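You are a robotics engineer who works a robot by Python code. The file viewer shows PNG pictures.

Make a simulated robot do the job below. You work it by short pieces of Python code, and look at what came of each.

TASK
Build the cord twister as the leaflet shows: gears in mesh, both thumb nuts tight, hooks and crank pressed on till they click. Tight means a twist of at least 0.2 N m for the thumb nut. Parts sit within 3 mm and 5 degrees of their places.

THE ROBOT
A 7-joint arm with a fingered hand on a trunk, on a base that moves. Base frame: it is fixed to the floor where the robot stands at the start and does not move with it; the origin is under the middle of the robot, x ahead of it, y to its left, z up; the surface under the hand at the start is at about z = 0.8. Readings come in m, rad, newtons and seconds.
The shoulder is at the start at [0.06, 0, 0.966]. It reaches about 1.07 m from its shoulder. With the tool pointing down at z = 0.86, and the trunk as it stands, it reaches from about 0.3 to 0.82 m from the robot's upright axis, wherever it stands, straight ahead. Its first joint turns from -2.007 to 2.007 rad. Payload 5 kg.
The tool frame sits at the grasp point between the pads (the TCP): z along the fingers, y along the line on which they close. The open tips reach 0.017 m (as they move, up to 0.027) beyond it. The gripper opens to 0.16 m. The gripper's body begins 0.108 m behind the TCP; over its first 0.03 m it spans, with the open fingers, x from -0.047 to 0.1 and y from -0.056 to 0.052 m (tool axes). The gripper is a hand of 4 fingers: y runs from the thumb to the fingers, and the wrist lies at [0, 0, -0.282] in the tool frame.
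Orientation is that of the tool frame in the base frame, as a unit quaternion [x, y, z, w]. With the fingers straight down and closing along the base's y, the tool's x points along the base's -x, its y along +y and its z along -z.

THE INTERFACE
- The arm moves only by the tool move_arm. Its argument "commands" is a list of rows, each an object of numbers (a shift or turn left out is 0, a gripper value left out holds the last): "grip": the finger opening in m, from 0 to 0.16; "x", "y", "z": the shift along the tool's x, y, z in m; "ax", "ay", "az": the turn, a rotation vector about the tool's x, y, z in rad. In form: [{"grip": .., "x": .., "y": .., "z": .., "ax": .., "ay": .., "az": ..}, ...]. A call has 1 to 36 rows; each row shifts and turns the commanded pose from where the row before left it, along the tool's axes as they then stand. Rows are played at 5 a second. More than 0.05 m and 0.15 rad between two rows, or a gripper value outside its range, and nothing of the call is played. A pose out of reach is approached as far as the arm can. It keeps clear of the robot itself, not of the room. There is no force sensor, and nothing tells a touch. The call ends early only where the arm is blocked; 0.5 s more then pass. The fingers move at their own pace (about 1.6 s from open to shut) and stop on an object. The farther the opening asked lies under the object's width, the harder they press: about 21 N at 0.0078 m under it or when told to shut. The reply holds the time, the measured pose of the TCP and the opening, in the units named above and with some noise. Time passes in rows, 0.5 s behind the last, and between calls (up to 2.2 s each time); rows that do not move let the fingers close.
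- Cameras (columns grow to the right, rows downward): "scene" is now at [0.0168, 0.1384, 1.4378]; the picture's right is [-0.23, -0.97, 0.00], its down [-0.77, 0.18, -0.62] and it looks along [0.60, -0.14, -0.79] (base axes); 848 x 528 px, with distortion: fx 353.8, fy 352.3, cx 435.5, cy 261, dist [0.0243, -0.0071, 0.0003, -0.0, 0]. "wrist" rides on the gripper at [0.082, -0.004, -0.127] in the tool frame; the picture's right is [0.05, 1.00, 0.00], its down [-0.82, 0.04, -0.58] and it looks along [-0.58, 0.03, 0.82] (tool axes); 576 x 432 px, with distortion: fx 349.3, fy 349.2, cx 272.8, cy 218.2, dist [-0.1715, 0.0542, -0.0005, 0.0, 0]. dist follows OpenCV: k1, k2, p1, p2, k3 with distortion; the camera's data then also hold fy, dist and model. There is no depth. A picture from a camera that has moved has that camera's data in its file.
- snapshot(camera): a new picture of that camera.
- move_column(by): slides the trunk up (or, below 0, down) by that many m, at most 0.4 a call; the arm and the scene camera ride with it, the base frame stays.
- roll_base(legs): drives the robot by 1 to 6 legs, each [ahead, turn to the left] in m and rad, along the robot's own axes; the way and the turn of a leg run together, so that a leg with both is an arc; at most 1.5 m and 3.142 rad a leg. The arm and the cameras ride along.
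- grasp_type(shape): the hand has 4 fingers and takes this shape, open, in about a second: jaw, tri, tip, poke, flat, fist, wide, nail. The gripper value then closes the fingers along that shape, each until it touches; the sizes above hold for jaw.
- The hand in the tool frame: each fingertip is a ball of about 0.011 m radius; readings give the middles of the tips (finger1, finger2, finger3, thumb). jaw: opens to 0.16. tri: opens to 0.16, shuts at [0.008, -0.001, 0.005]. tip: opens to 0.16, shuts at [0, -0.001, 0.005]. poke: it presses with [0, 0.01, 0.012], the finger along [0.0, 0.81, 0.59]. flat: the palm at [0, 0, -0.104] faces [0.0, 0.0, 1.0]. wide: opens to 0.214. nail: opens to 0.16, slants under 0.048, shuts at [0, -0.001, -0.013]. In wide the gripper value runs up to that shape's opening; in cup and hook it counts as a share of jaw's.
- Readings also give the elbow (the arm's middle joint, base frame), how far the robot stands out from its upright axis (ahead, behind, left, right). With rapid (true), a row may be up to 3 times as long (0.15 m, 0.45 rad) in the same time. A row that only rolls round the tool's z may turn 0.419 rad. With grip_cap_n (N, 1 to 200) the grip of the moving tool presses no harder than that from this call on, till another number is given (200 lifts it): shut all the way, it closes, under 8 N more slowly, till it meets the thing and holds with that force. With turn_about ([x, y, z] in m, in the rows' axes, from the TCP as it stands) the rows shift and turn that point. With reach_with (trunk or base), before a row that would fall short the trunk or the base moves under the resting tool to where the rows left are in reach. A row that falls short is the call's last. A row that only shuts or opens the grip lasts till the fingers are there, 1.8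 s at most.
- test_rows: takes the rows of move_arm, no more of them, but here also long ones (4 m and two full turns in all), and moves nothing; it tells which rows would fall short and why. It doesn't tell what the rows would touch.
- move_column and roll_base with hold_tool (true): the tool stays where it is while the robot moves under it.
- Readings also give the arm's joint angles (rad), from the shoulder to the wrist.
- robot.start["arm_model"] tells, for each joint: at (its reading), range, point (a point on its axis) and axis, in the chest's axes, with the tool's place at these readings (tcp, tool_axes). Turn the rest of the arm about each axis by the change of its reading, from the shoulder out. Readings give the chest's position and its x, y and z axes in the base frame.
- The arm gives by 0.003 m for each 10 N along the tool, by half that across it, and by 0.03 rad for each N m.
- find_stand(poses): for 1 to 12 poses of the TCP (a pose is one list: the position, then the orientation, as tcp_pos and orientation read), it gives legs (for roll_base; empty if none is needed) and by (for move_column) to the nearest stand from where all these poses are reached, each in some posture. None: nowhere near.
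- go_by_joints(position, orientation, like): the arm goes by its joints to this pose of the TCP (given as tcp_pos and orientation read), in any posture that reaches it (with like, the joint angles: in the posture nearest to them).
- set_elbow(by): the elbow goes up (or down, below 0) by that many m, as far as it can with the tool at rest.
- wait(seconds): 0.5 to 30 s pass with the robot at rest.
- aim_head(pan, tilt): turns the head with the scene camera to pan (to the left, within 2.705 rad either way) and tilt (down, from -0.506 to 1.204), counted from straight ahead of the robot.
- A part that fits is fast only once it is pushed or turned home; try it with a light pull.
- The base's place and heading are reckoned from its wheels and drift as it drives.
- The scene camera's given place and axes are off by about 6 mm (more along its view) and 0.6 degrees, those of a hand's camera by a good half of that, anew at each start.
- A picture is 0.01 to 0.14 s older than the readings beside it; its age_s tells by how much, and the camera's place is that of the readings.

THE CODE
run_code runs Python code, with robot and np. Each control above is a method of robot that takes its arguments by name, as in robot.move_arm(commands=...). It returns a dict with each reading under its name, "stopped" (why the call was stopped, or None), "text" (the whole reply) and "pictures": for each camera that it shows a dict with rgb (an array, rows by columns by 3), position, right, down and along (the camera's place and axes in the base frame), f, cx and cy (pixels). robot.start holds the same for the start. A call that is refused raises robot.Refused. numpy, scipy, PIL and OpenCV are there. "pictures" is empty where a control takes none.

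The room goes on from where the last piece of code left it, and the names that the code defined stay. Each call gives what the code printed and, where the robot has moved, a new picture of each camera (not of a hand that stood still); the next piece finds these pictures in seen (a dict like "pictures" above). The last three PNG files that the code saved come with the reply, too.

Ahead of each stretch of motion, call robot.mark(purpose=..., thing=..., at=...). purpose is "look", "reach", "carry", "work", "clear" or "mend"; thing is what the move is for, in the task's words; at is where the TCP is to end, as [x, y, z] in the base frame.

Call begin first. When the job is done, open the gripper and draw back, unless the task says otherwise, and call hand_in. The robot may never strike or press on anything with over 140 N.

Request:
begin()

```text
The code runs in /workdir/runs/start0.
t: 0.0
tcp_pos: [0.618, -0.0289, 1.0817]
orientation: [0.0, 1.0, 0.0, 0.0]
opening: 0.1596
shape: jaw
fingertips: [[0.0305, 0.0904, 0.0074], [0.0005, 0.09, 0.0078], [-0.0303, 0.0899, 0.007], [-0.0001, -0.092, 0.0043]]
joint angles: [0.145, 0.342, 0.131, 1.216, -0.67, 1.932, -2.22]
elbow: [0.2238, -0.0189, 1.3189]
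trunk travel left (down, up): [-0.575, 0.415]
robot x, y, heading: [-0.0011, 0.0023, 0.001]
stands out: [0.683, 0.302, 0.345, 0.345]
chest position: [-0.0001, 0.0006, 0.9668]
chest axes: [[1.0, 0.0, -0.0001], [0.0, 1.0, 0.0], [0.0001, 0.0, 1.0]]
head pan, tilt: [-0.232, 0.906]
at 0 s; pictures: scene, wrist
```

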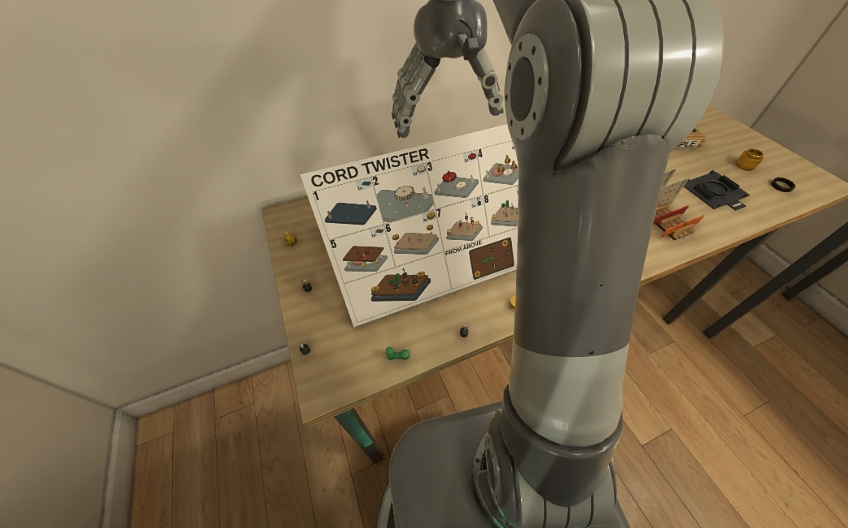

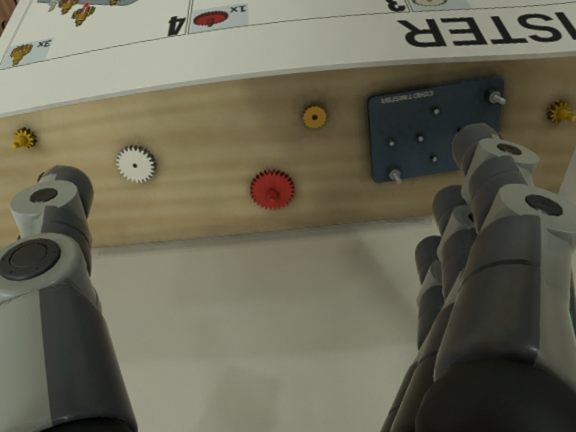

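```python
import json, cv2
from PIL import Image
print(robot.start.keys())
for k,v in robot.start.items():
    if k!='pictures': print(k, v)
for c,p in robot.start['pictures'].items():
    print(c, {k:(v if k!='rgb' else v.shape) for k,v in p.items()})
def save(img,name,box=None,s=1):
    im=Image.fromarray(img)
    if box: im=im.crop(box)
    if s!=1: im=im.resize((int(im.width*s),int(im.height*s)),Image.LANCZOS)
    im.save(name)
p=robot.start['pictures']['scene']
save(p['rgb'],'a.png',(280,110,540,380),4)
save(p['rgb'],'b.png',(620,90,848,280),4)
save(robot.start['pictures']['wrist']['rgb'][::-1,::-1],'c.png',None,2)
print([m for m in dir(robot) if not m.startswith('_')])
```

```text
dict_keys(['stopped', 'text', 't', 'tcp_pos', 'orientation', 'opening', 'shape', 'fingertips', 'joint angles', 'elbow', 'trunk travel left (down, up)', 'robot x, y, heading', 'stands out', 'chest position', 'chest axes', 'head pan, tilt', 'pictures', 'arm_model'])
stopped None
text t: 0.0
tcp_pos: [0.618, -0.0289, 1.0817]
orientation: [0.0, 1.0, 0.0, 0.0]
opening: 0.1596
shape: jaw
fingertips: [[0.0305, 0.0904, 0.0074], [0.0005, 0.09, 0.0078], [-0.0303, 0.0899, 0.007], [-0.0001, -0.092, 0.0043]]
joint angles: [0.145, 0.342, 0.131, 1.216, -0.67, 1.932, -2.22]
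elbow: [0.2238, -0.0189, 1.3189]
trunk travel left (down, up): [-0.575, 0.415]
robot x, y, heading: [-0.0011, 0.0023, 0.001]
stands out: [0.683, 0.302, 0.345, 0.345]
chest position: [-0.0001, 0.0006, 0.9668]
chest axes: [[1.0, 0.0, -0.0001], [0.0, 1.0, 0.0], [0.0001, 0.0, 1.0]]
head pan, tilt: [-0.232, 0.906]
t 0.0
tcp_pos [0.618, -0.0289, 1.0817]
orientation [0.0, 1.0, 0.0, 0.0]
opening 0.1596
shape jaw
fingertips [[0.0305, 0.0904, 0.0074], [0.0005, 0.09, 0.0078], [-0.0303, 0.0899, 0.007], [-0.0001, -0.092, 0.0043]]
joint angles [0.145, 0.342, 0.131, 1.216, -0.67, 1.932, -2.22]
elbow [0.2238, -0.0189, 1.3189]
trunk travel left (down, up) [-0.575, 0.415]
robot x, y, heading [-0.0011, 0.0023, 0.001]
stands out [0.683, 0.302, 0.345, 0.345]
chest position [-0.0001, 0.0006, 0.9668]
chest axes [[1.0, 0.0, -0.0001], [0.0, 1.0, 0.0], [0.0001, 0.0, 1.0]]
head pan, tilt [-0.232, 0.906]
arm_model {'at': [0.14521, 0.34156, 0.1309, 1.21649, -0.67056, 1.9326, -2.22006], 'range': [[-1.95477, 1.95477], [-0.31416, 2.70526], [-2.56563, 2.56563], [0.03491, 2.56563], [-2.86234, 2.86234], [-2.86234, 2.86234], [-3.00197, 3.00197]], 'point': [[0.0599, 0.0, -0.0999], [0.0599, 0.0, 0.0001], [0.0984, -0.0057, 0.1094], [0.2254, -0.019, 0.3515], [0.3505, -0.0236, 0.3929], [0.6178, -0.0296, 0.3971], [0.6178, -0.0296, 0.3271]], 'axis': [[0.0001, 0.0, -1.0], [0.1446, 0.9895, 0.0], [0.3314, -0.0485, 0.9423], [0.0218, 0.9988, 0.0437], [0.9996, -0.0225, 0.0155], [0.5236, 0.6898, -0.5001], [0.0002, 0.0, -1.0]], 'slides': [False, False, False, False, False, False, False], 'tcp': [0.6178, -0.0296, 0.1154], 'tool_axes': [[-1.0, 0.0, -0.0002], [0.0, 1.0, 0.0], [0.0002, 0.0, -1.0]]}
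scene {'position': array([0.0168, 0.1384, 1.4378]), 'right': array([-0.2306, -0.9731,  0.    ]), 'down': array([-0.7658,  0.1814, -0.617 ]), 'along': array([ 0.6003, -0.1423, -0.787 ]), 'f': 353.8, 'cx': 435.5, 'cy': 261.0, 'fy': 352.3, 'dist': array([ 0.0243, -0.0071,  0.0003, -0.    ,  0.    ]), 'model': 'radial', 'age_s': 0.046, 'rgb': (528, 848, 3)}
wrist {'position': array([ 0.5365, -0.0343,  1.2083]), 'right': array([-5.220e-02,  9.987e-01, -1.000e-04]), 'down': array([0.816 , 0.0427, 0.5764]), 'along': array([ 0.5756,  0.03  , -0.8171]), 'f': 349.3, 'cx': 272.8, 'cy': 218.2, 'fy': 349.2, 'dist': array([-0.1715,  0.0542, -0.0005,  0.    ,  0.    ]), 'model': 'radial', 'age_s': 0.035, 'rgb': (432, 576, 3)}
['Refused', 'start']
at 0 s; pictures: a.png, b.png, c.png
```

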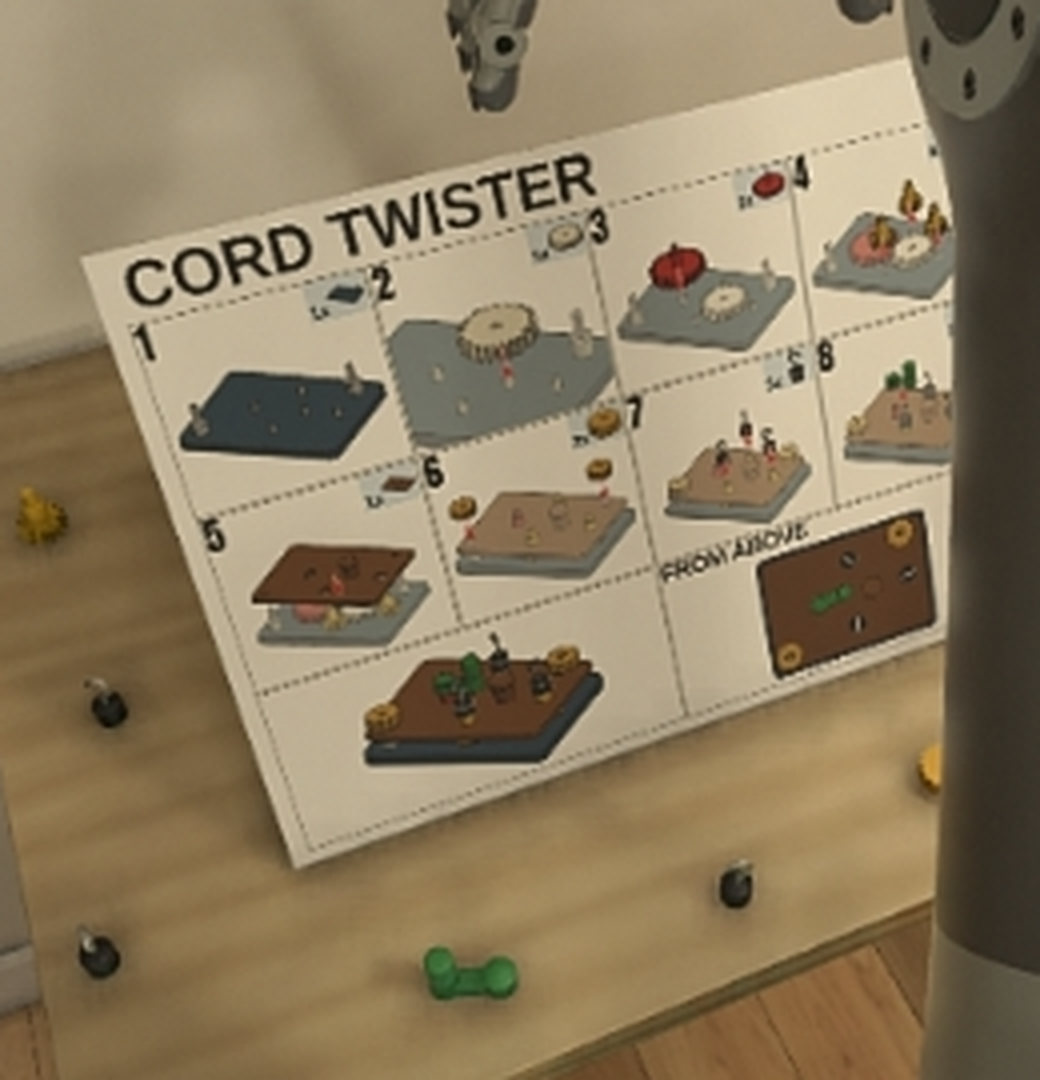

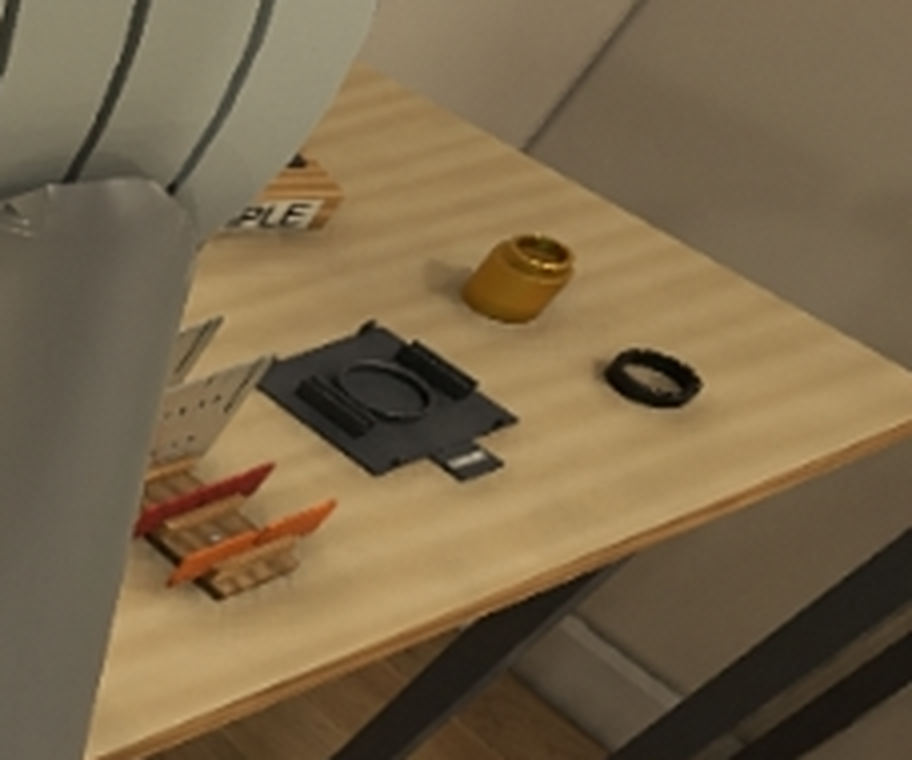

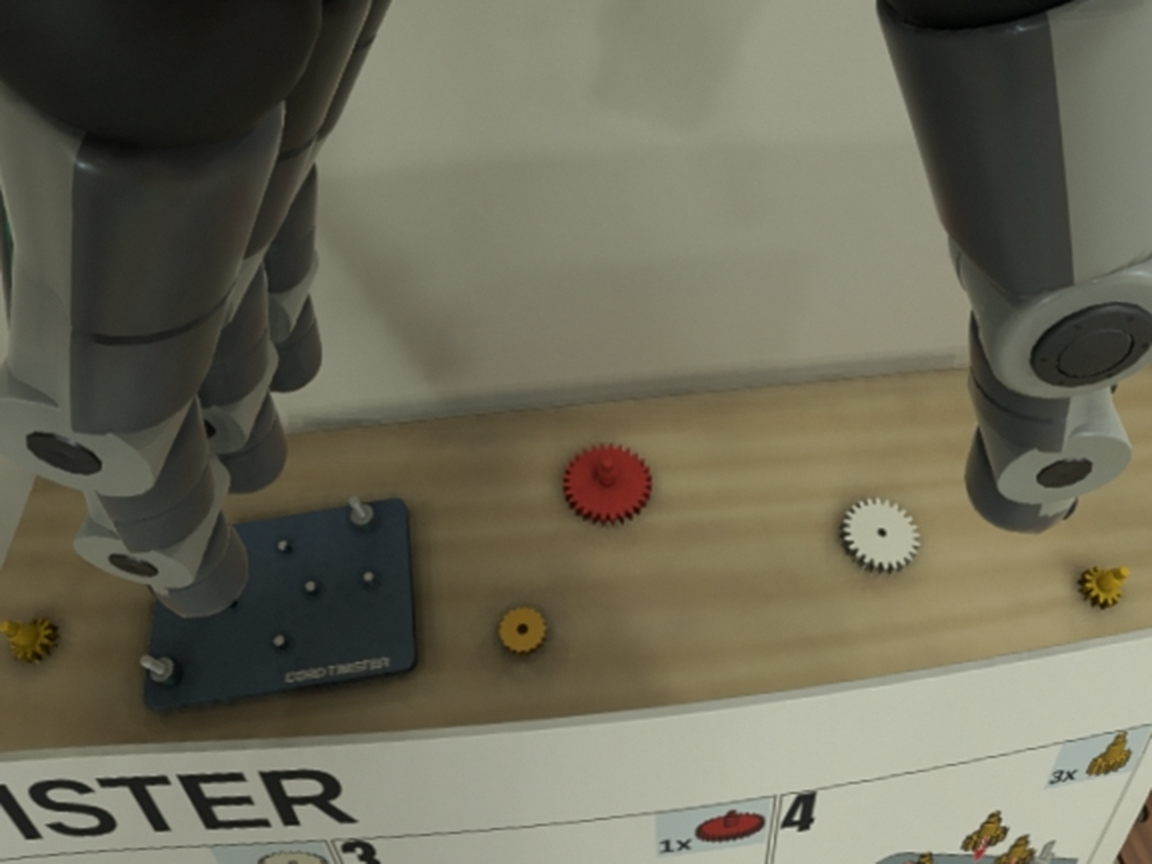

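```python
from scipy.spatial.transform import Rotation as Rot
def K_of(p): return np.array([[p['f'],0,p['cx']],[0,p.get('fy',p['f']),p['cy']],[0,0,1.]])
def Rc(p):
    M=np.array([p['right'],p['down'],p['along']]).T
    u,s,vt=np.linalg.svd(M); return u@vt
def ray(p,uv):
    n=cv2.undistortPointsIter(np.array(uv,float).reshape(-1,1,2),K_of(p),np.array(p['dist'],float),None,None,(3,100,1e-9)).reshape(-1,2)
    d=np.c_[n,np.ones(len(n))]@Rc(p).T
    return d/np.linalg.norm(d,axis=1,keepdims=True)
def onz(p,uv,z):
    d=ray(p,uv); o=np.array(p['position'])
    r=o+d*((z-o[2])/d[:,2])[:,None]
    return r[0] if np.ndim(uv)==1 else r
def proj(p,X):
    X=np.array(X,float); c=(X.reshape(-1,3)-p['position'])@Rc(p)
    uv,_=cv2.projectPoints(c,np.zeros(3),np.zeros(3),K_of(p),np.array(p['dist'],float))
    uv=uv.reshape(-1,2)
    return uv[0] if X.ndim==1 else uv
def tri(obs):
    A=np.zeros((3,3));b=np.zeros(3)
    for p,uv in obs:
        d=ray(p,uv)[0];M=np.eye(3)-np.outer(d,d);A+=M;b+=M@p['position']
    X=np.linalg.solve(A,b)
    return X,[np.round(proj(p,X)-uv,1) for p,uv in obs]
np.set_printoptions(precision=4,suppress=True,linewidth=150)
S0=robot.start['pictures']['scene'];W0=robot.start['pictures']['wrist']
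for n,uv in dict(pin=(290,241),hook1=(307,288),hook2=(305,350),hook3=(464,333),crank=(398,354),nut=(515,302),leafBL=(354,326),leafB2=(517,270),tFL=(304,425),tBL=(262,207),tF=(513,337),tF2=(645,282),tFR=(847,197),tBR=(712,108)).items():
    print(n,onz(S0,uv,0.8))
for n,uv in dict(red=(272,190),white=(136,164),nut=(315,117),pinR=(24,139),pinL=(560,112),b1=(369,97),b2=(372,183),b3=(503,76),edge1=(100,247),edge2=(430,214)).items():
    print(n,onz(W0,uv,0.8))
print(tri([(S0,(290,241)),(W0,(560,112))]))
# leaflet top edge
print(tri([(S0,(428,149)),(W0,(402,44))]))
```

```text
pin [0.6428 0.3471 0.8   ]
hook1 [0.495  0.3096 0.8   ]
hook2 [0.3502 0.3148 0.8   ]
hook3 [0.3141 0.0102 0.8   ]
crank [0.3009 0.1441 0.8   ]
nut [ 0.3582 -0.1138  0.8   ]
leafBL [0.3797 0.2197 0.8   ]
leafB2 [ 0.4361 -0.1488  0.8   ]
tFL [0.2142 0.3171 0.8   ]
tBL [0.7803 0.4187 0.8   ]
tF [ 0.2839 -0.0807  0.8   ]
tF2 [ 0.3418 -0.4064  0.8   ]
tFR [ 0.4636 -1.0722  0.8   ]
tBR [ 0.9329 -1.0449  0.8   ]
red [ 0.7775 -0.0228  0.8   ]
white [ 0.7458 -0.205   0.8   ]
nut [0.6725 0.0237 0.8   ]
pinR [ 0.7121 -0.3586  0.8   ]
pinL [0.6358 0.3454 0.8   ]
b1 [0.6433 0.085  0.8   ]
b2 [0.7588 0.1119 0.8   ]
b3 [0.601  0.2459 0.8   ]
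edge1 [ 0.8946 -0.2911  0.8   ]
edge2 [0.8046 0.2109 0.8   ]
(array([0.6361, 0.3439, 0.8043]), [array([0.7, 0.6]), array([1.2, 1.2])])
(array([0.5538, 0.0217, 1.0612]), [array([1.8, 0.8]), array([7.1, 5. ])])
at 0 s; pictures: none, as the robot has not moved
```

```python
def snap(cam,n=4):
    ps=[robot.snapshot(camera=cam)['pictures'][cam] for i in range(n)]
    p=dict(ps[-1]); p['rgb']=np.clip(np.mean([q['rgb'].astype(float) for q in ps],0)+.5,0,255).astype(np.uint8)
    for k in ('position','right','down','along'): p[k]=np.mean([q[k] for q in ps],0)
    p['spread']=np.std([q['position'] for q in ps],0)
    return p
S0=snap('scene',6);W0=snap('wrist',6)
print(S0['spread'],W0['spread'],W0['position'])
BL=onz(S0,(354,326),0.8);B2=onz(S0,(517,270),0.8)
u=(B2-BL)/np.linalg.norm(B2-BL); n=np.array([-u[1],u[0],0])
d=ray(S0,(301,175))[0];o=S0['position']
TL=o+d*((BL-o)@u)/(d@u)
print(u,n,TL,np.linalg.norm(TL-BL))
v=(TL-BL)/np.linalg.norm(TL-BL)
def rect(p,O,a,b,wa,wb,res,interp=cv2.INTER_CUBIC):
    # image with columns along a, rows along b, from origin O
    A,B=np.meshgrid(np.arange(0,wa,res),np.arange(0,wb,res))
    X=np.array(O)+A[...,None]*np.array(a)+B[...,None]*np.array(b)
    c=(X.reshape(-1,3)-p['position'])@Rc(p)
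    x=c[:,0]/c[:,2];y=c[:,1]/c[:,2];r2=x*x+y*y;k1,k2,p1,p2,k3=p['dist']
    f=1+k1*r2+k2*r2*r2+k3*r2**3
    xd=x*f+2*p1*x*y+p2*(r2+2*x*x);yd=y*f+p1*(r2+2*y*y)+2*p2*x*y
    U=p['f']*xd+p['cx'];V=p['fy']*yd+p['cy'];U[c[:,2]<0.01]=-99
    return cv2.remap(p['rgb'],U.reshape(A.shape).astype('f4'),V.reshape(A.shape).astype('f4'),interp)
save(rect(S0,TL-0.01*u+0.01*v,u,-v,0.42,0.32,0.0003),'a.png')
for nm,uv in dict(corner=(135,418),w1=(285,362),left=(131,527)).items(): print(nm,onz(S0,uv,0))
save(S0['rgb'],'b.png',None,2)
```

```text
[0. 0. 0.] [0. 0. 0.] [ 0.5365 -0.0343  1.2083]
[ 0.1515 -0.9885  0.    ] [0.9885 0.1515 0.    ] [0.4844 0.2357 1.0969] 0.315213841152594
corner [0.6388 1.1588 0.    ]
w1 [0.7331 0.6176 0.    ]
left [0.2807 1.0786 0.    ]
at 0 s; pictures: a.png, b.png
```

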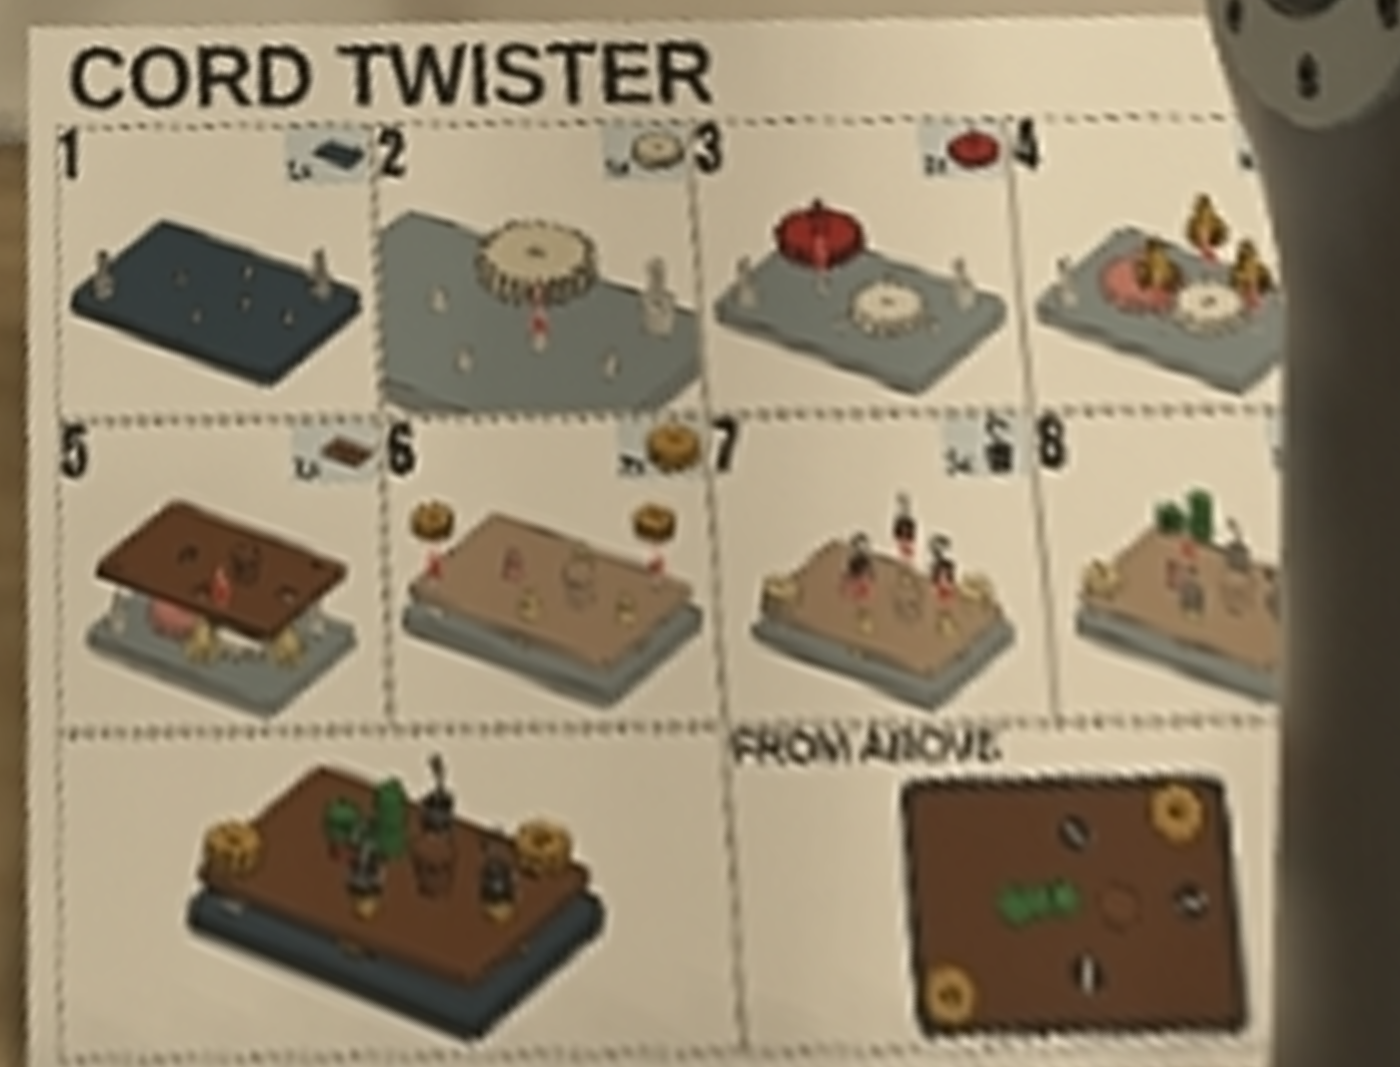

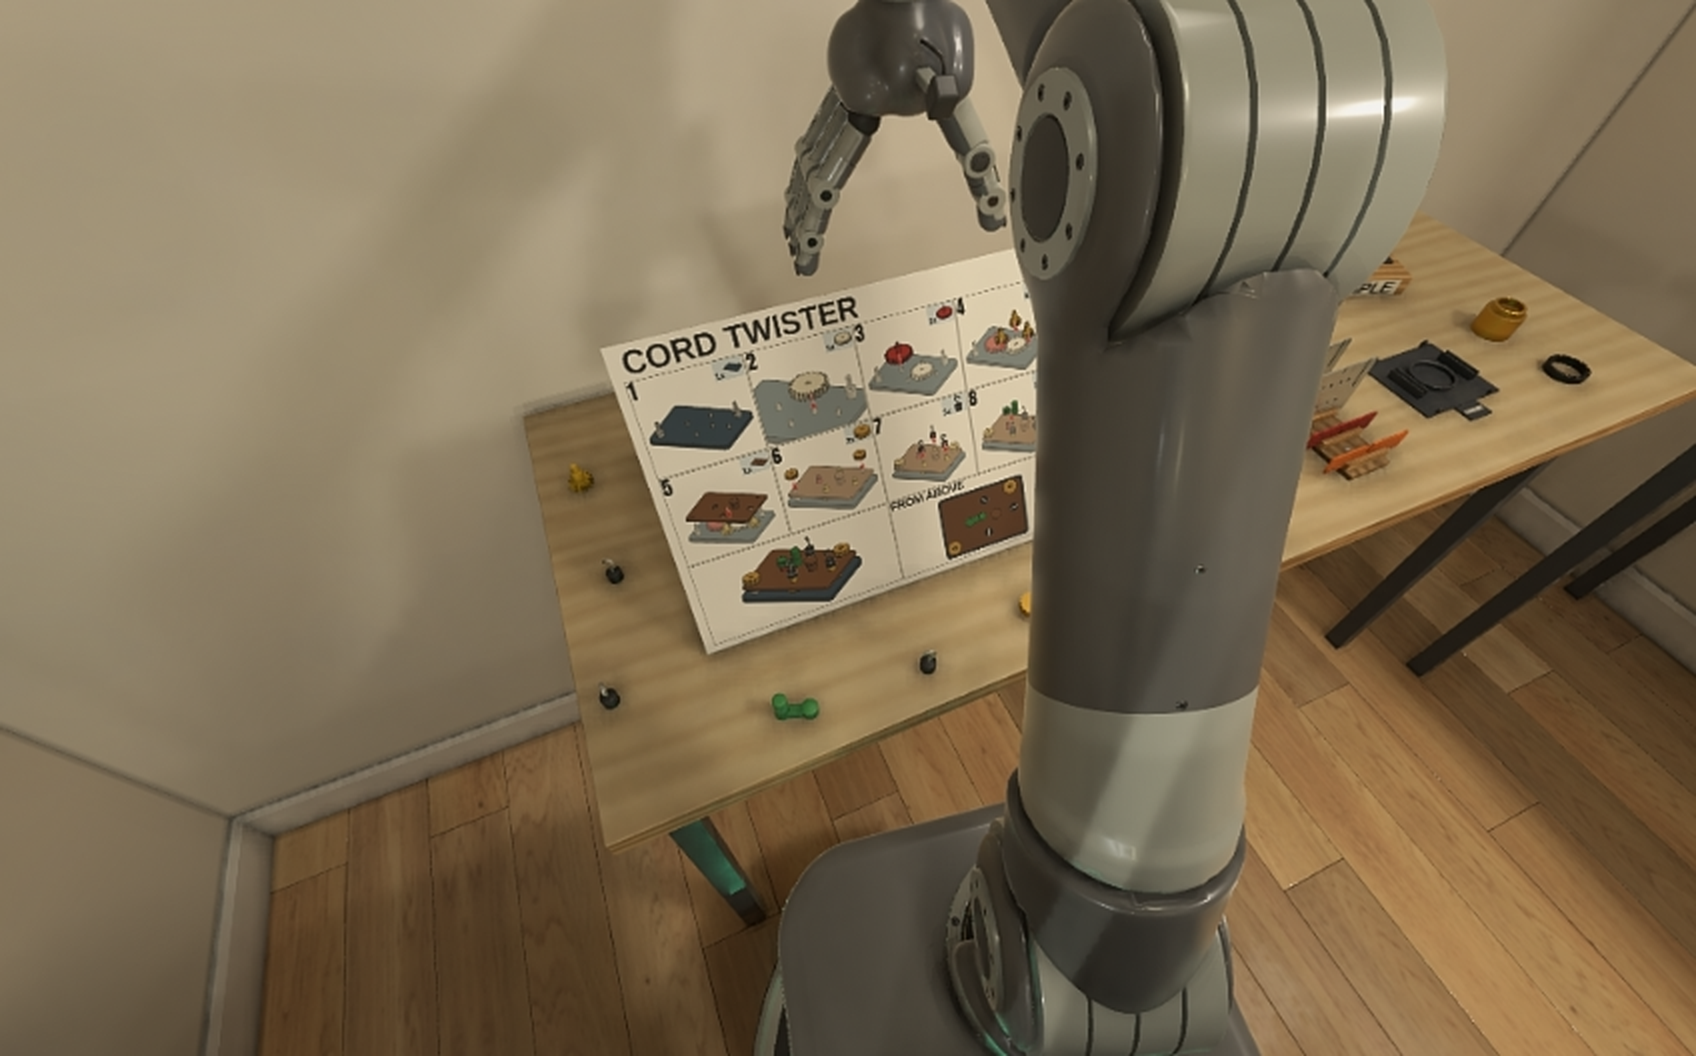

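```python
def grid(img,name,box,s,step=10):
    from PIL import ImageDraw
    im=Image.fromarray(img).crop(box); im=im.resize((int(im.width*s),int(im.height*s)),Image.BICUBIC)
    d=ImageDraw.Draw(im)
    for x in range((box[0]//step+1)*step,box[2],step):
        X=(x-box[0]+.5)*s; d.line([X,0,X,8],fill=(255,0,0)); d.text((X+2,8),str(x),fill=(255,0,0))
        for y in range((box[1]//step+1)*step,box[3],step):
            Y=(y-box[1]+.5)*s; d.point([(X,Y),(X+1,Y),(X-1,Y),(X,Y+1),(X,Y-1)],fill=(0,255,255))
    for y in range((box[1]//step+1)*step,box[3],step):
        Y=(y-box[1]+.5)*s; d.line([0,Y,8,Y],fill=(255,0,0)); d.text((10,Y-5),str(y),fill=(255,0,0))
    if name: im.save(name)
    return im
grid(S0['rgb'],'a.png',(390,115,525,190),9)
grid(W0['rgb'],'b.png',(0,0,290,160),5)
grid(W0['rgb'],'c.png',(290,0,576,200),5)
```

```text
at 0 s; pictures: a.png, b.png, c.png
```

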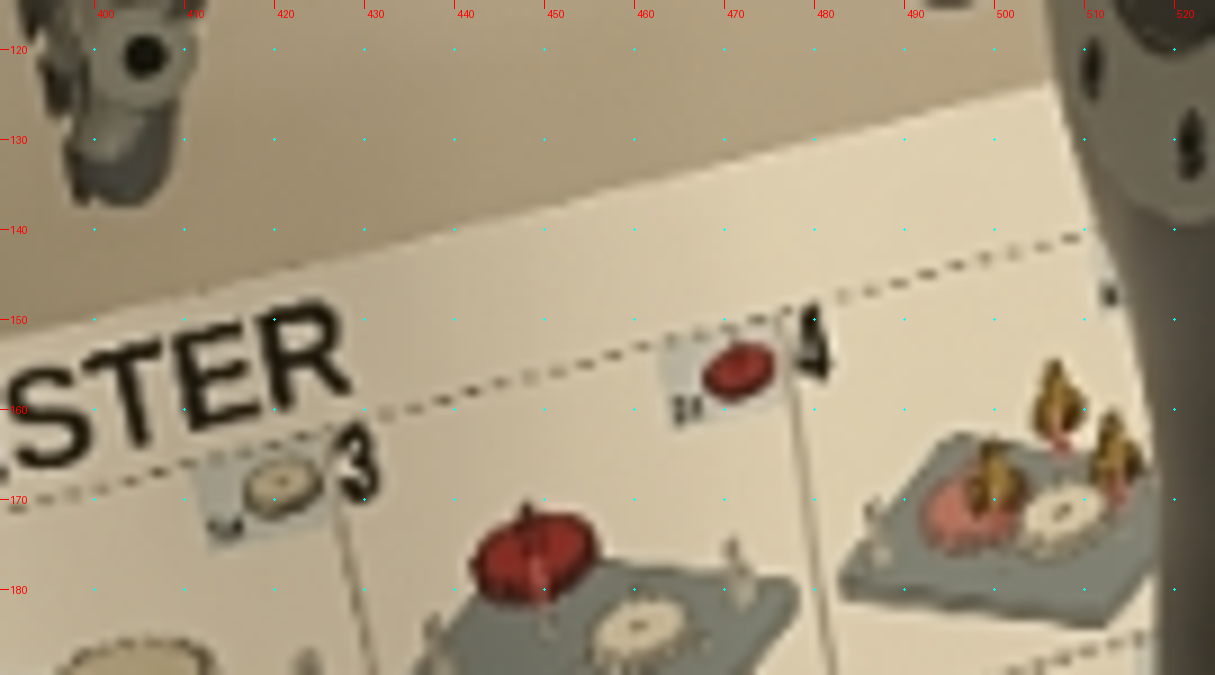

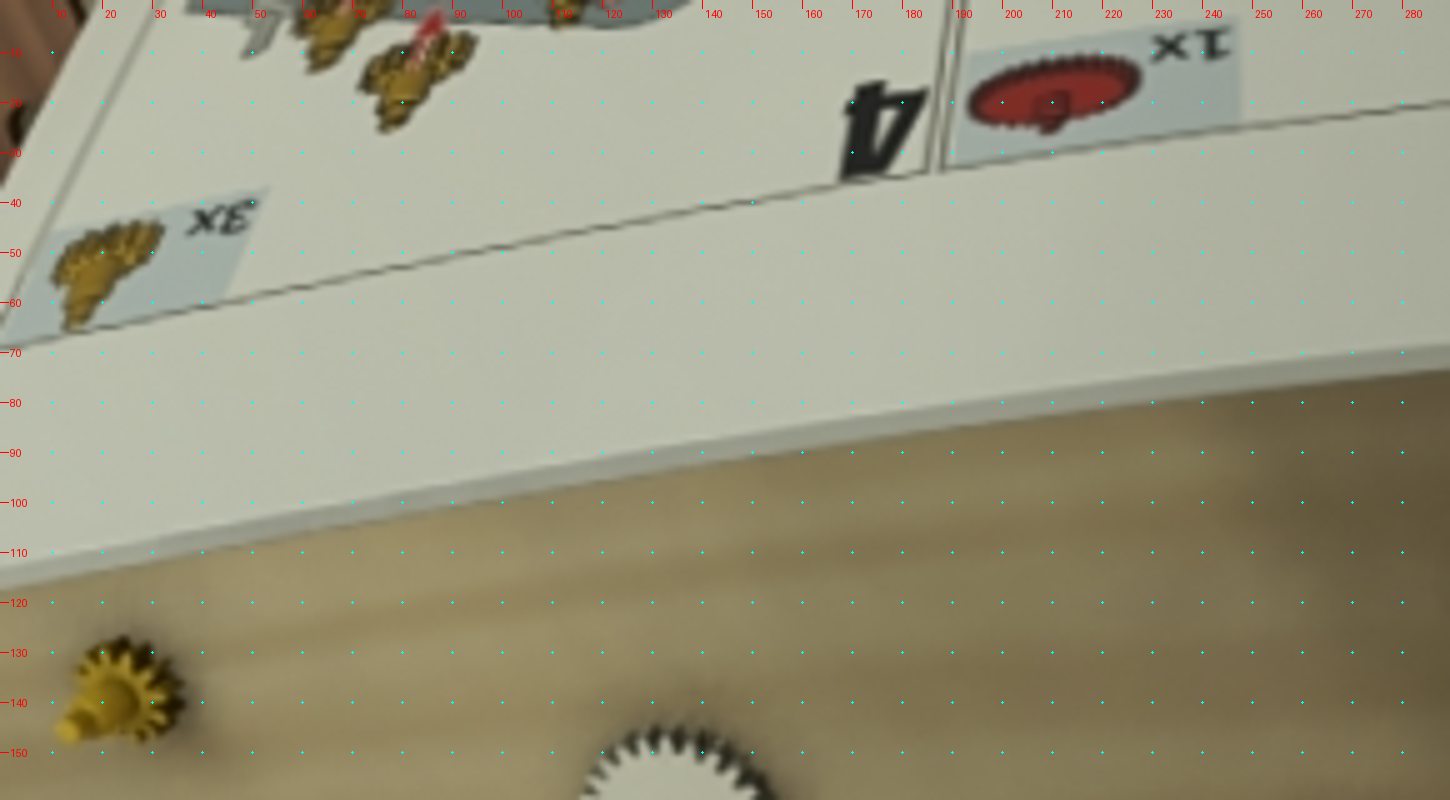

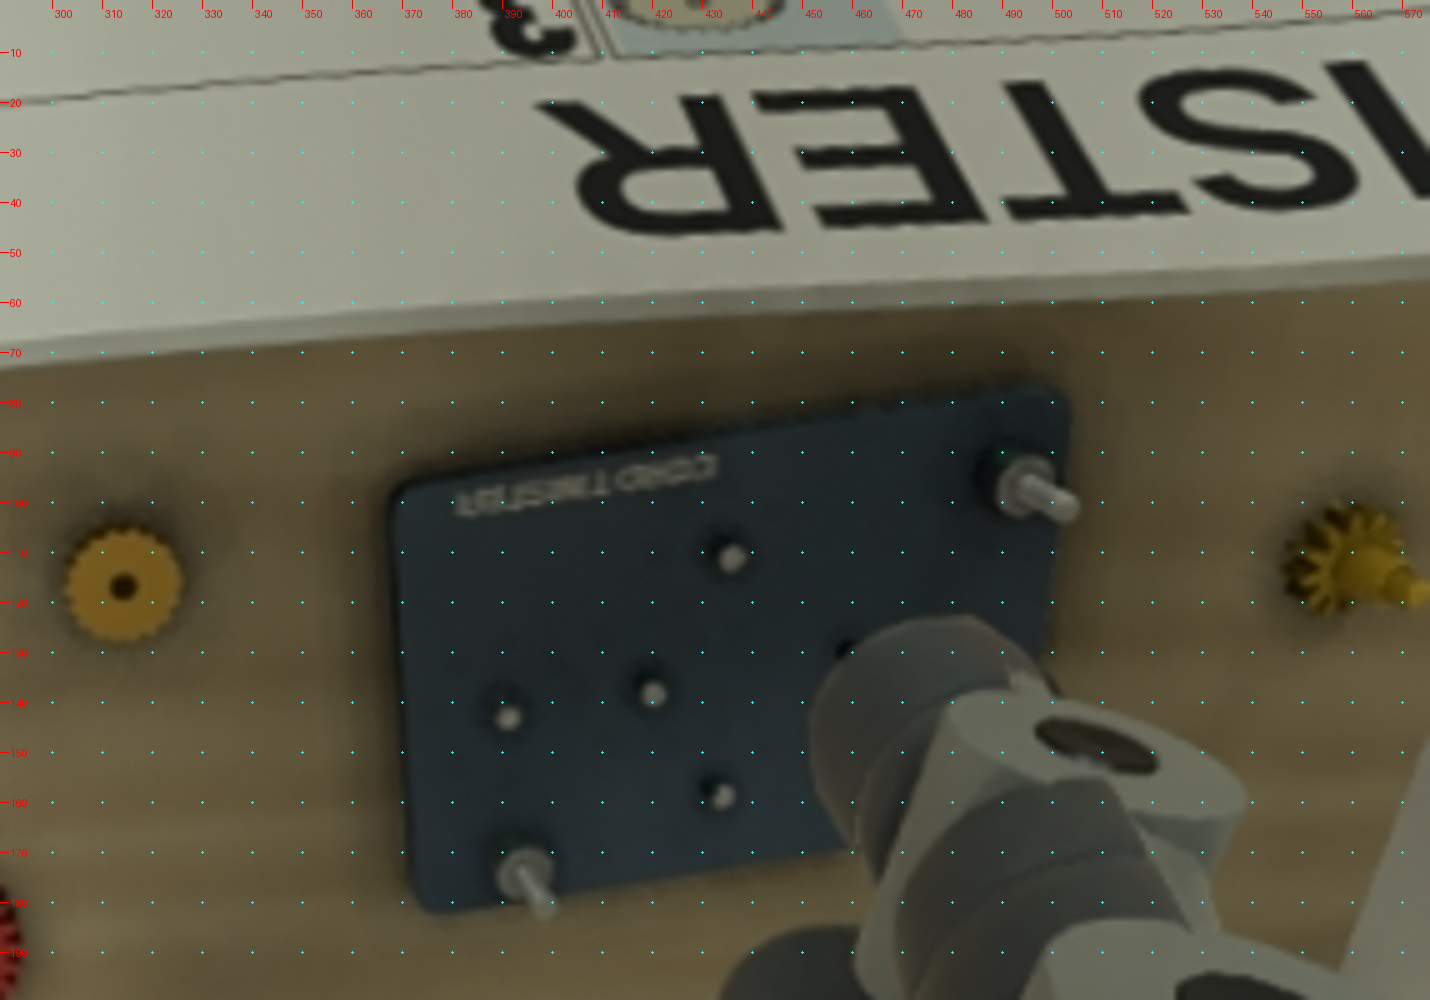

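```python
for a,b in [((471.5,155.7),(210.5,17.5)),((428.3,158.3),(397,20.3)),((506.8,154.8),(76.5,25.5)),((408.5,152.8),(487,44)),((411.5,162.3),(473,17))]:
    print(tri([(S0,a),(W0,b)]))
AM=robot.start['arm_model']
def fk(q,chest=np.zeros(3),heading=0):
    R=np.eye(3);t=np.zeros(3);pts=[];ax=[]
    for i in range(7):
        P=np.array(AM['point'][i]);A=np.array(AM['axis'][i]);A=A/np.linalg.norm(A)
        pts.append(R@P+t);ax.append(R@A)
        Ri=Rot.from_rotvec(A*(q[i]-AM['at'][i])).as_matrix()
        t=R@(P-Ri@P)+t;R=R@Ri
    H=Rot.from_euler('z',heading).as_matrix()
    return H@(R@AM['tcp']+t)+chest,H@R@np.array(AM['tool_axes']).T,np.array(pts)@H.T+chest,np.array(ax)@H.T
print(fk(AM['at'],np.array(robot.start['chest position'])))
r=robot.test_rows(commands=[dict(x=-0.13,y=-0.18),dict(z=0.27)])
print(r['text'])
```

```text
(array([ 0.5495, -0.0591,  1.0388]), [array([ 1.1, -0.1]), array([4.7, 1.3])])
(array([0.5459, 0.0227, 1.0473]), [array([2. , 0.8]), array([7.5, 4.9])])
(array([ 0.5535, -0.1303,  1.0263]), [array([ 0.1, -0.1]), array([0.5, 0. ])])
(array([0.5497, 0.0582, 1.0613]), [array([1.7, 1.1]), array([6.6, 5.4])])
(array([0.5404, 0.0555, 1.0479]), [array([1.6, 0.9]), array([5.8, 4.4])])
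(array([ 0.6177, -0.029 ,  1.0822]), array([[-1.    ,  0.    ,  0.0002],
       [ 0.    ,  1.    ,  0.    ],
       [-0.0002,  0.    , -1.    ]]), array([[ 0.0598,  0.0006,  0.8669],
       [ 0.0598,  0.0006,  0.9669],
       [ 0.0983, -0.0051,  1.0762],
       [ 0.2253, -0.0184,  1.3183],
       [ 0.3504, -0.023 ,  1.3597],
       [ 0.6177, -0.029 ,  1.3639],
       [ 0.6177, -0.029 ,  1.2939]]), array([[ 0.0001,  0.    , -1.    ],
       [ 0.1446,  0.9895,  0.    ],
       [ 0.3314, -0.0485,  0.9422],
       [ 0.0218,  0.9988,  0.0437],
       [ 0.9996, -0.0225,  0.0155],
       [ 0.5236,  0.6898, -0.5001],
       [ 0.0002,  0.    , -1.    ]]))
would fall short: row 1, 2 (row 1: the arm is stretched; short by 0.054 m and 0.0 rad; another posture of the arm reaches the last pose; with reach_with the robot looks for a place from which the rows are in reach)
fingertips at the last pose, as now bent (base frame): [[0.718, -0.12, 0.804], [0.748, -0.12, 0.804], [0.778, -0.12, 0.804], [0.748, -0.302, 0.807]]
at 0 s; pictures: scene, wrist
```

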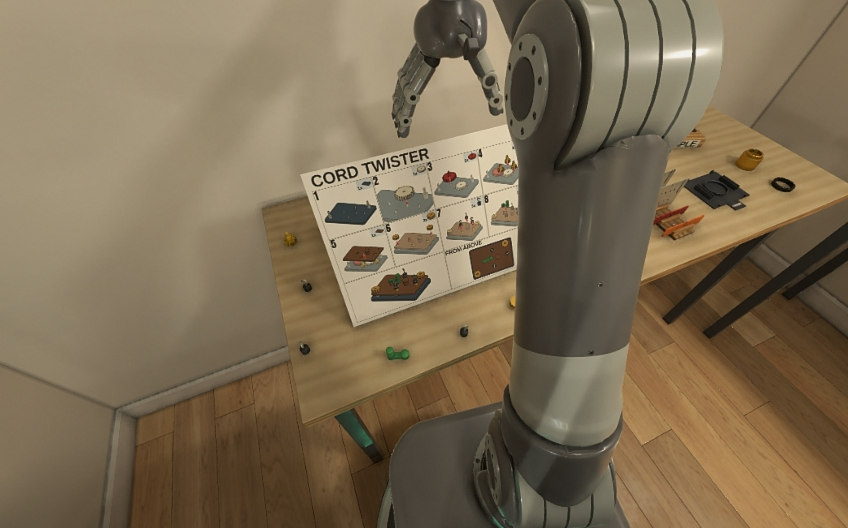

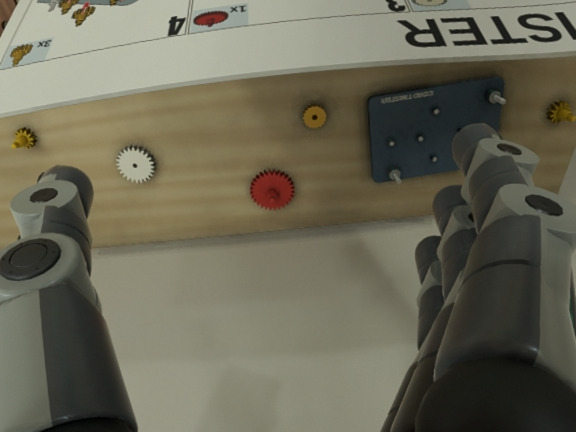

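```python
LOG=[]
def show(r,keys=('t','stopped','tcp_pos','orientation','opening','fingertips','joint angles','elbow','chest position')):
    print({k:r.get(k) for k in keys})
robot.mark(purpose='reach',thing='white gear',at=[0.746,-0.205,0.815])
r=robot.move_column(by=0.15); show(r)
r=robot.grasp_type(shape='tip'); show(r); print(r['text'])
W1=snap('wrist');S1=snap('scene')
print(W1['position'],W1['right'],W1['down'],W1['along'])
save(W1['rgb'][::-1,::-1],'a.png',None,2);save(S1['rgb'],'b.png',None,2)
```

```text
{'t': 2.4, 'stopped': None, 'tcp_pos': [0.617, -0.029, 1.2314], 'orientation': [0.0, 1.0, 0.0, 0.0], 'opening': 0.1596, 'fingertips': [[0.0305, 0.0904, 0.0074], [0.0005, 0.09, 0.0078], [-0.0303, 0.0899, 0.007], [-0.0001, -0.092, 0.0043]], 'joint angles': [0.14, 0.344, 0.124, 1.211, -0.672, 1.937, -2.224], 'elbow': [0.2275, -0.0145, 1.467], 'chest position': [0.0008, 0.0007, 1.1139]}
{'t': 3.3, 'stopped': None, 'tcp_pos': [0.617, -0.0291, 1.2318], 'orientation': [0.0, 1.0, 0.0, 0.0], 'opening': 0.1596, 'fingertips': [[0.03, 0.1177, -0.0093], [0.0005, 0.09, 0.0078], [-0.0305, 0.118, -0.0091], [-0.0007, -0.0932, 0.0041]], 'joint angles': [0.14, 0.344, 0.124, 1.21, -0.672, 1.939, -2.225], 'elbow': [0.2264, -0.0205, 1.4655], 'chest position': [0.0008, 0.0006, 1.1139]}
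t: 3.3
tcp_pos: [0.617, -0.0291, 1.2318]
orientation: [0.0, 1.0, 0.0, 0.0]
opening: 0.1596
shape: tip
fingertips: [[0.03, 0.1177, -0.0093], [0.0005, 0.09, 0.0078], [-0.0305, 0.118, -0.0091], [-0.0007, -0.0932, 0.0041]]
joint angles: [0.14, 0.344, 0.124, 1.21, -0.672, 1.939, -2.225]
elbow: [0.2264, -0.0205, 1.4655]
trunk travel left (down, up): [-0.725, 0.265]
robot x, y, heading: [-0.0011, 0.0023, 0.001]
stands out: [0.684, 0.302, 0.345, 0.345]
chest position: [0.0008, 0.0006, 1.1139]
chest axes: [[1.0, 0.0, -0.0001], [0.0, 1.0, 0.0], [0.0001, 0.0, 1.0]]
head pan, tilt: [-0.232, 0.906]
[ 0.5384 -0.0338  1.3578] [-0.0496  0.9988  0.    ] [0.815  0.0405 0.578 ] [ 0.5773  0.0287 -0.816 ]
at 3 s; pictures: scene, wrist, a.png, b.png
```

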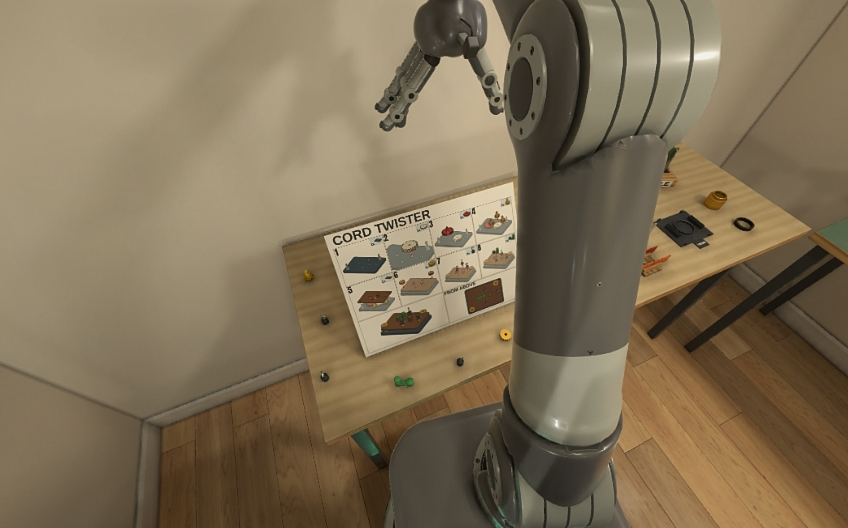

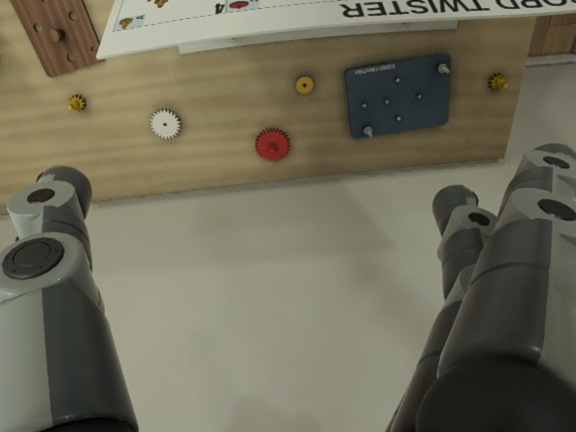

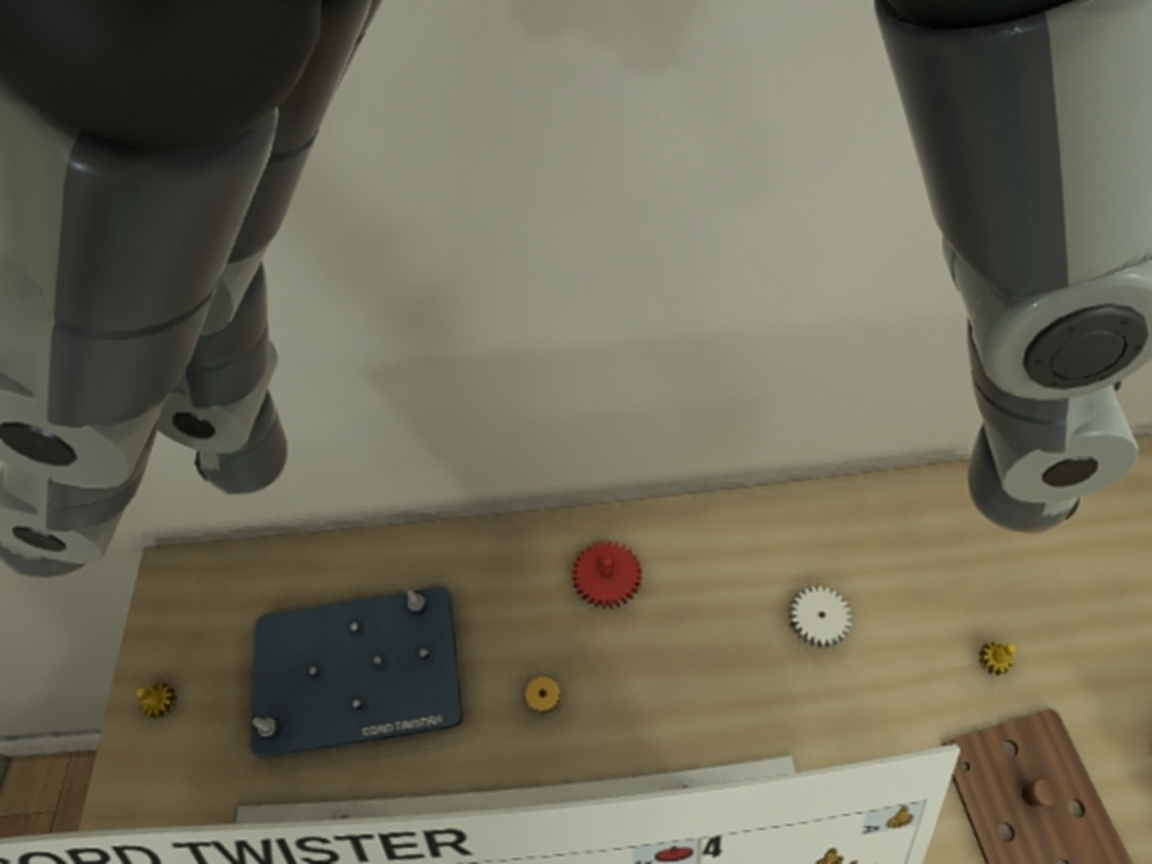

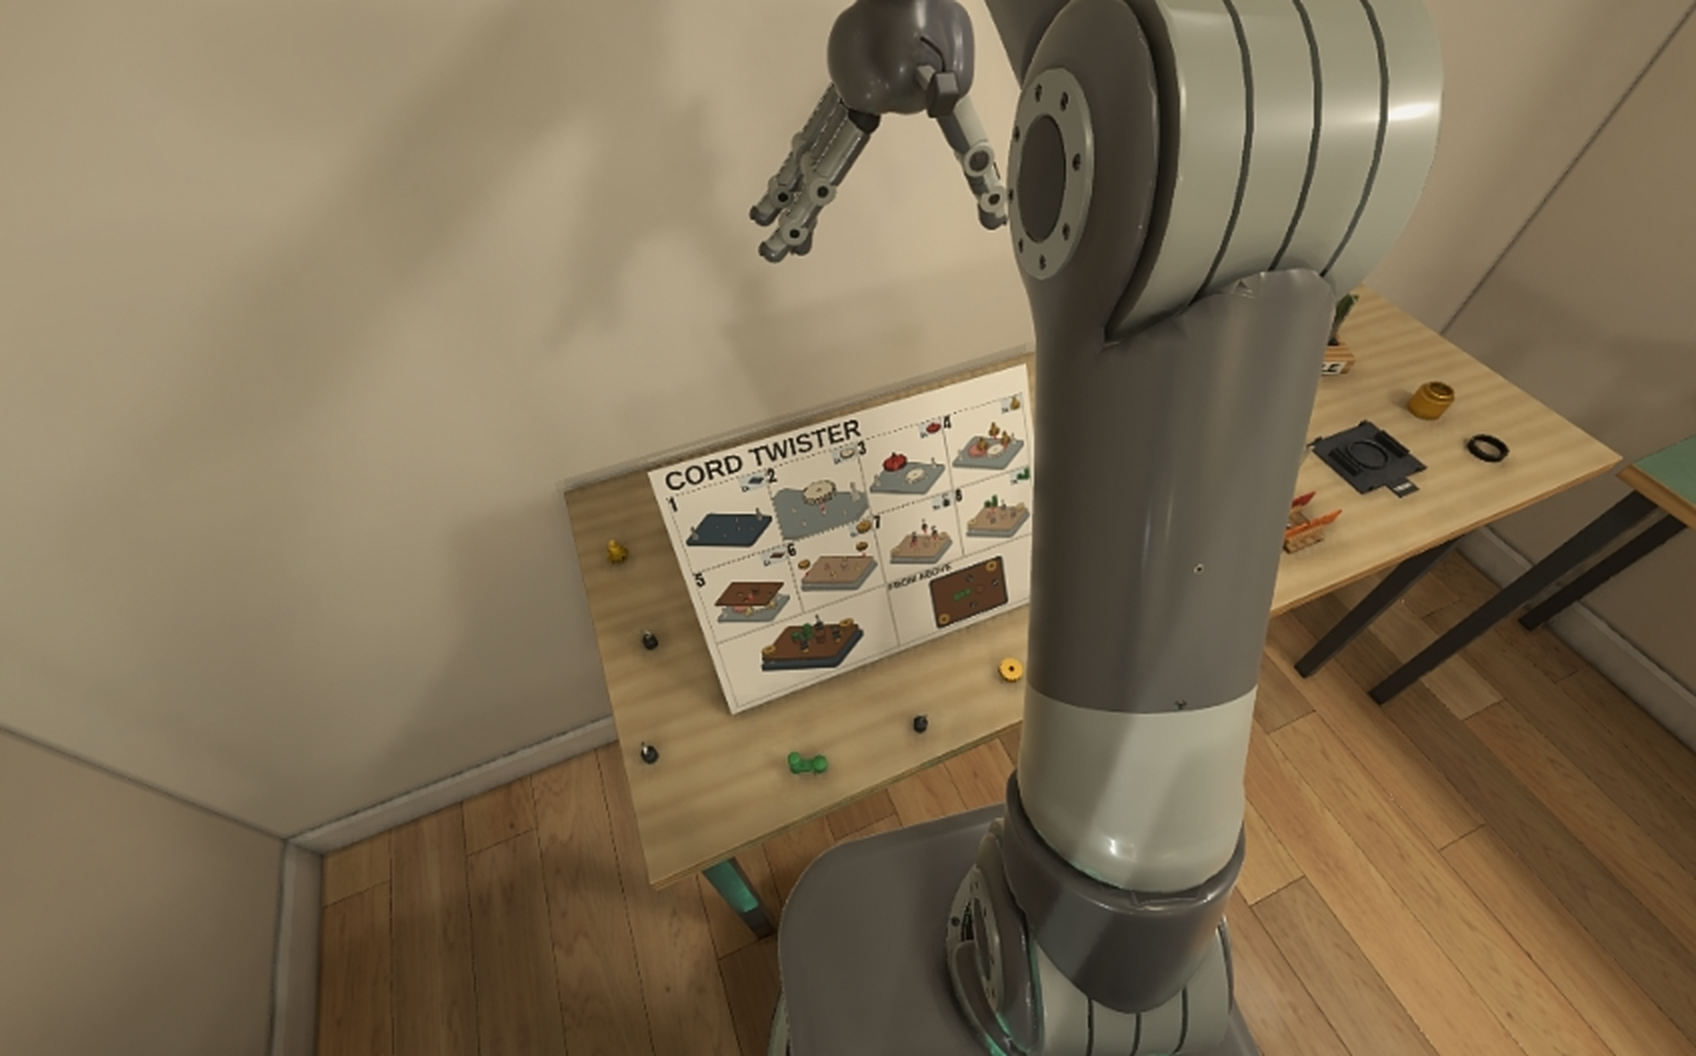

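```python
for i in range(6):
    r=robot.wait(seconds=0.5)
    s=robot.snapshot(camera='wrist'); p=s['pictures']['wrist']
    print(r['t'],r['tcp_pos'],r['orientation'],r['joint angles'],r['chest position'],'|',s.get('tcp_pos'),p['position'],p['right'],p['along'])
print(s['text'])
```

```text
3.8 [0.617, -0.029, 1.2318] [0.0, 1.0, 0.0, 0.0] [0.14, 0.344, 0.124, 1.21, -0.672, 1.939, -2.225] [0.0008, 0.0006, 1.1139] | None [ 0.5384 -0.0338  1.3579] [-0.0496  0.9988 -0.0001] [ 0.5773  0.0286 -0.816 ]
4.3 [0.617, -0.029, 1.2318] [0.0, 1.0, 0.0, 0.0] [0.14, 0.344, 0.124, 1.21, -0.672, 1.939, -2.225] [0.0008, 0.0007, 1.1139] | None [ 0.5384 -0.0338  1.3579] [-0.0496  0.9988 -0.0001] [ 0.5772  0.0286 -0.8161]
4.8 [0.617, -0.029, 1.2318] [0.0, 1.0, 0.0, 0.0] [0.14, 0.344, 0.124, 1.21, -0.672, 1.939, -2.225] [0.0008, 0.0007, 1.1139] | None [ 0.5384 -0.0338  1.3579] [-0.0496  0.9988 -0.0002] [ 0.5772  0.0286 -0.8161]
5.3 [0.617, -0.029, 1.2318] [0.0, 1.0, 0.0, 0.0] [0.14, 0.344, 0.124, 1.21, -0.672, 1.939, -2.225] [0.0008, 0.0007, 1.1139] | None [ 0.5384 -0.0338  1.3579] [-0.0496  0.9988 -0.0002] [ 0.5772  0.0285 -0.8161]
5.8 [0.617, -0.0291, 1.2318] [0.0, 1.0, 0.0, 0.0] [0.14, 0.344, 0.124, 1.21, -0.672, 1.939, -2.225] [0.0008, 0.0007, 1.1139] | None [ 0.5384 -0.0338  1.358 ] [-0.0496  0.9988 -0.0002] [ 0.5772  0.0285 -0.8161]
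6.4 [0.617, -0.029, 1.2319] [0.0, 1.0, 0.0, 0.0] [0.14, 0.344, 0.124, 1.21, -0.672, 1.939, -2.225] [0.0008, 0.0007, 1.1139] | None [ 0.5384 -0.0338  1.358 ] [-0.0496  0.9988 -0.0002] [ 0.5772  0.0285 -0.8161]
taken
at 6 s; pictures: scene, wrist
```

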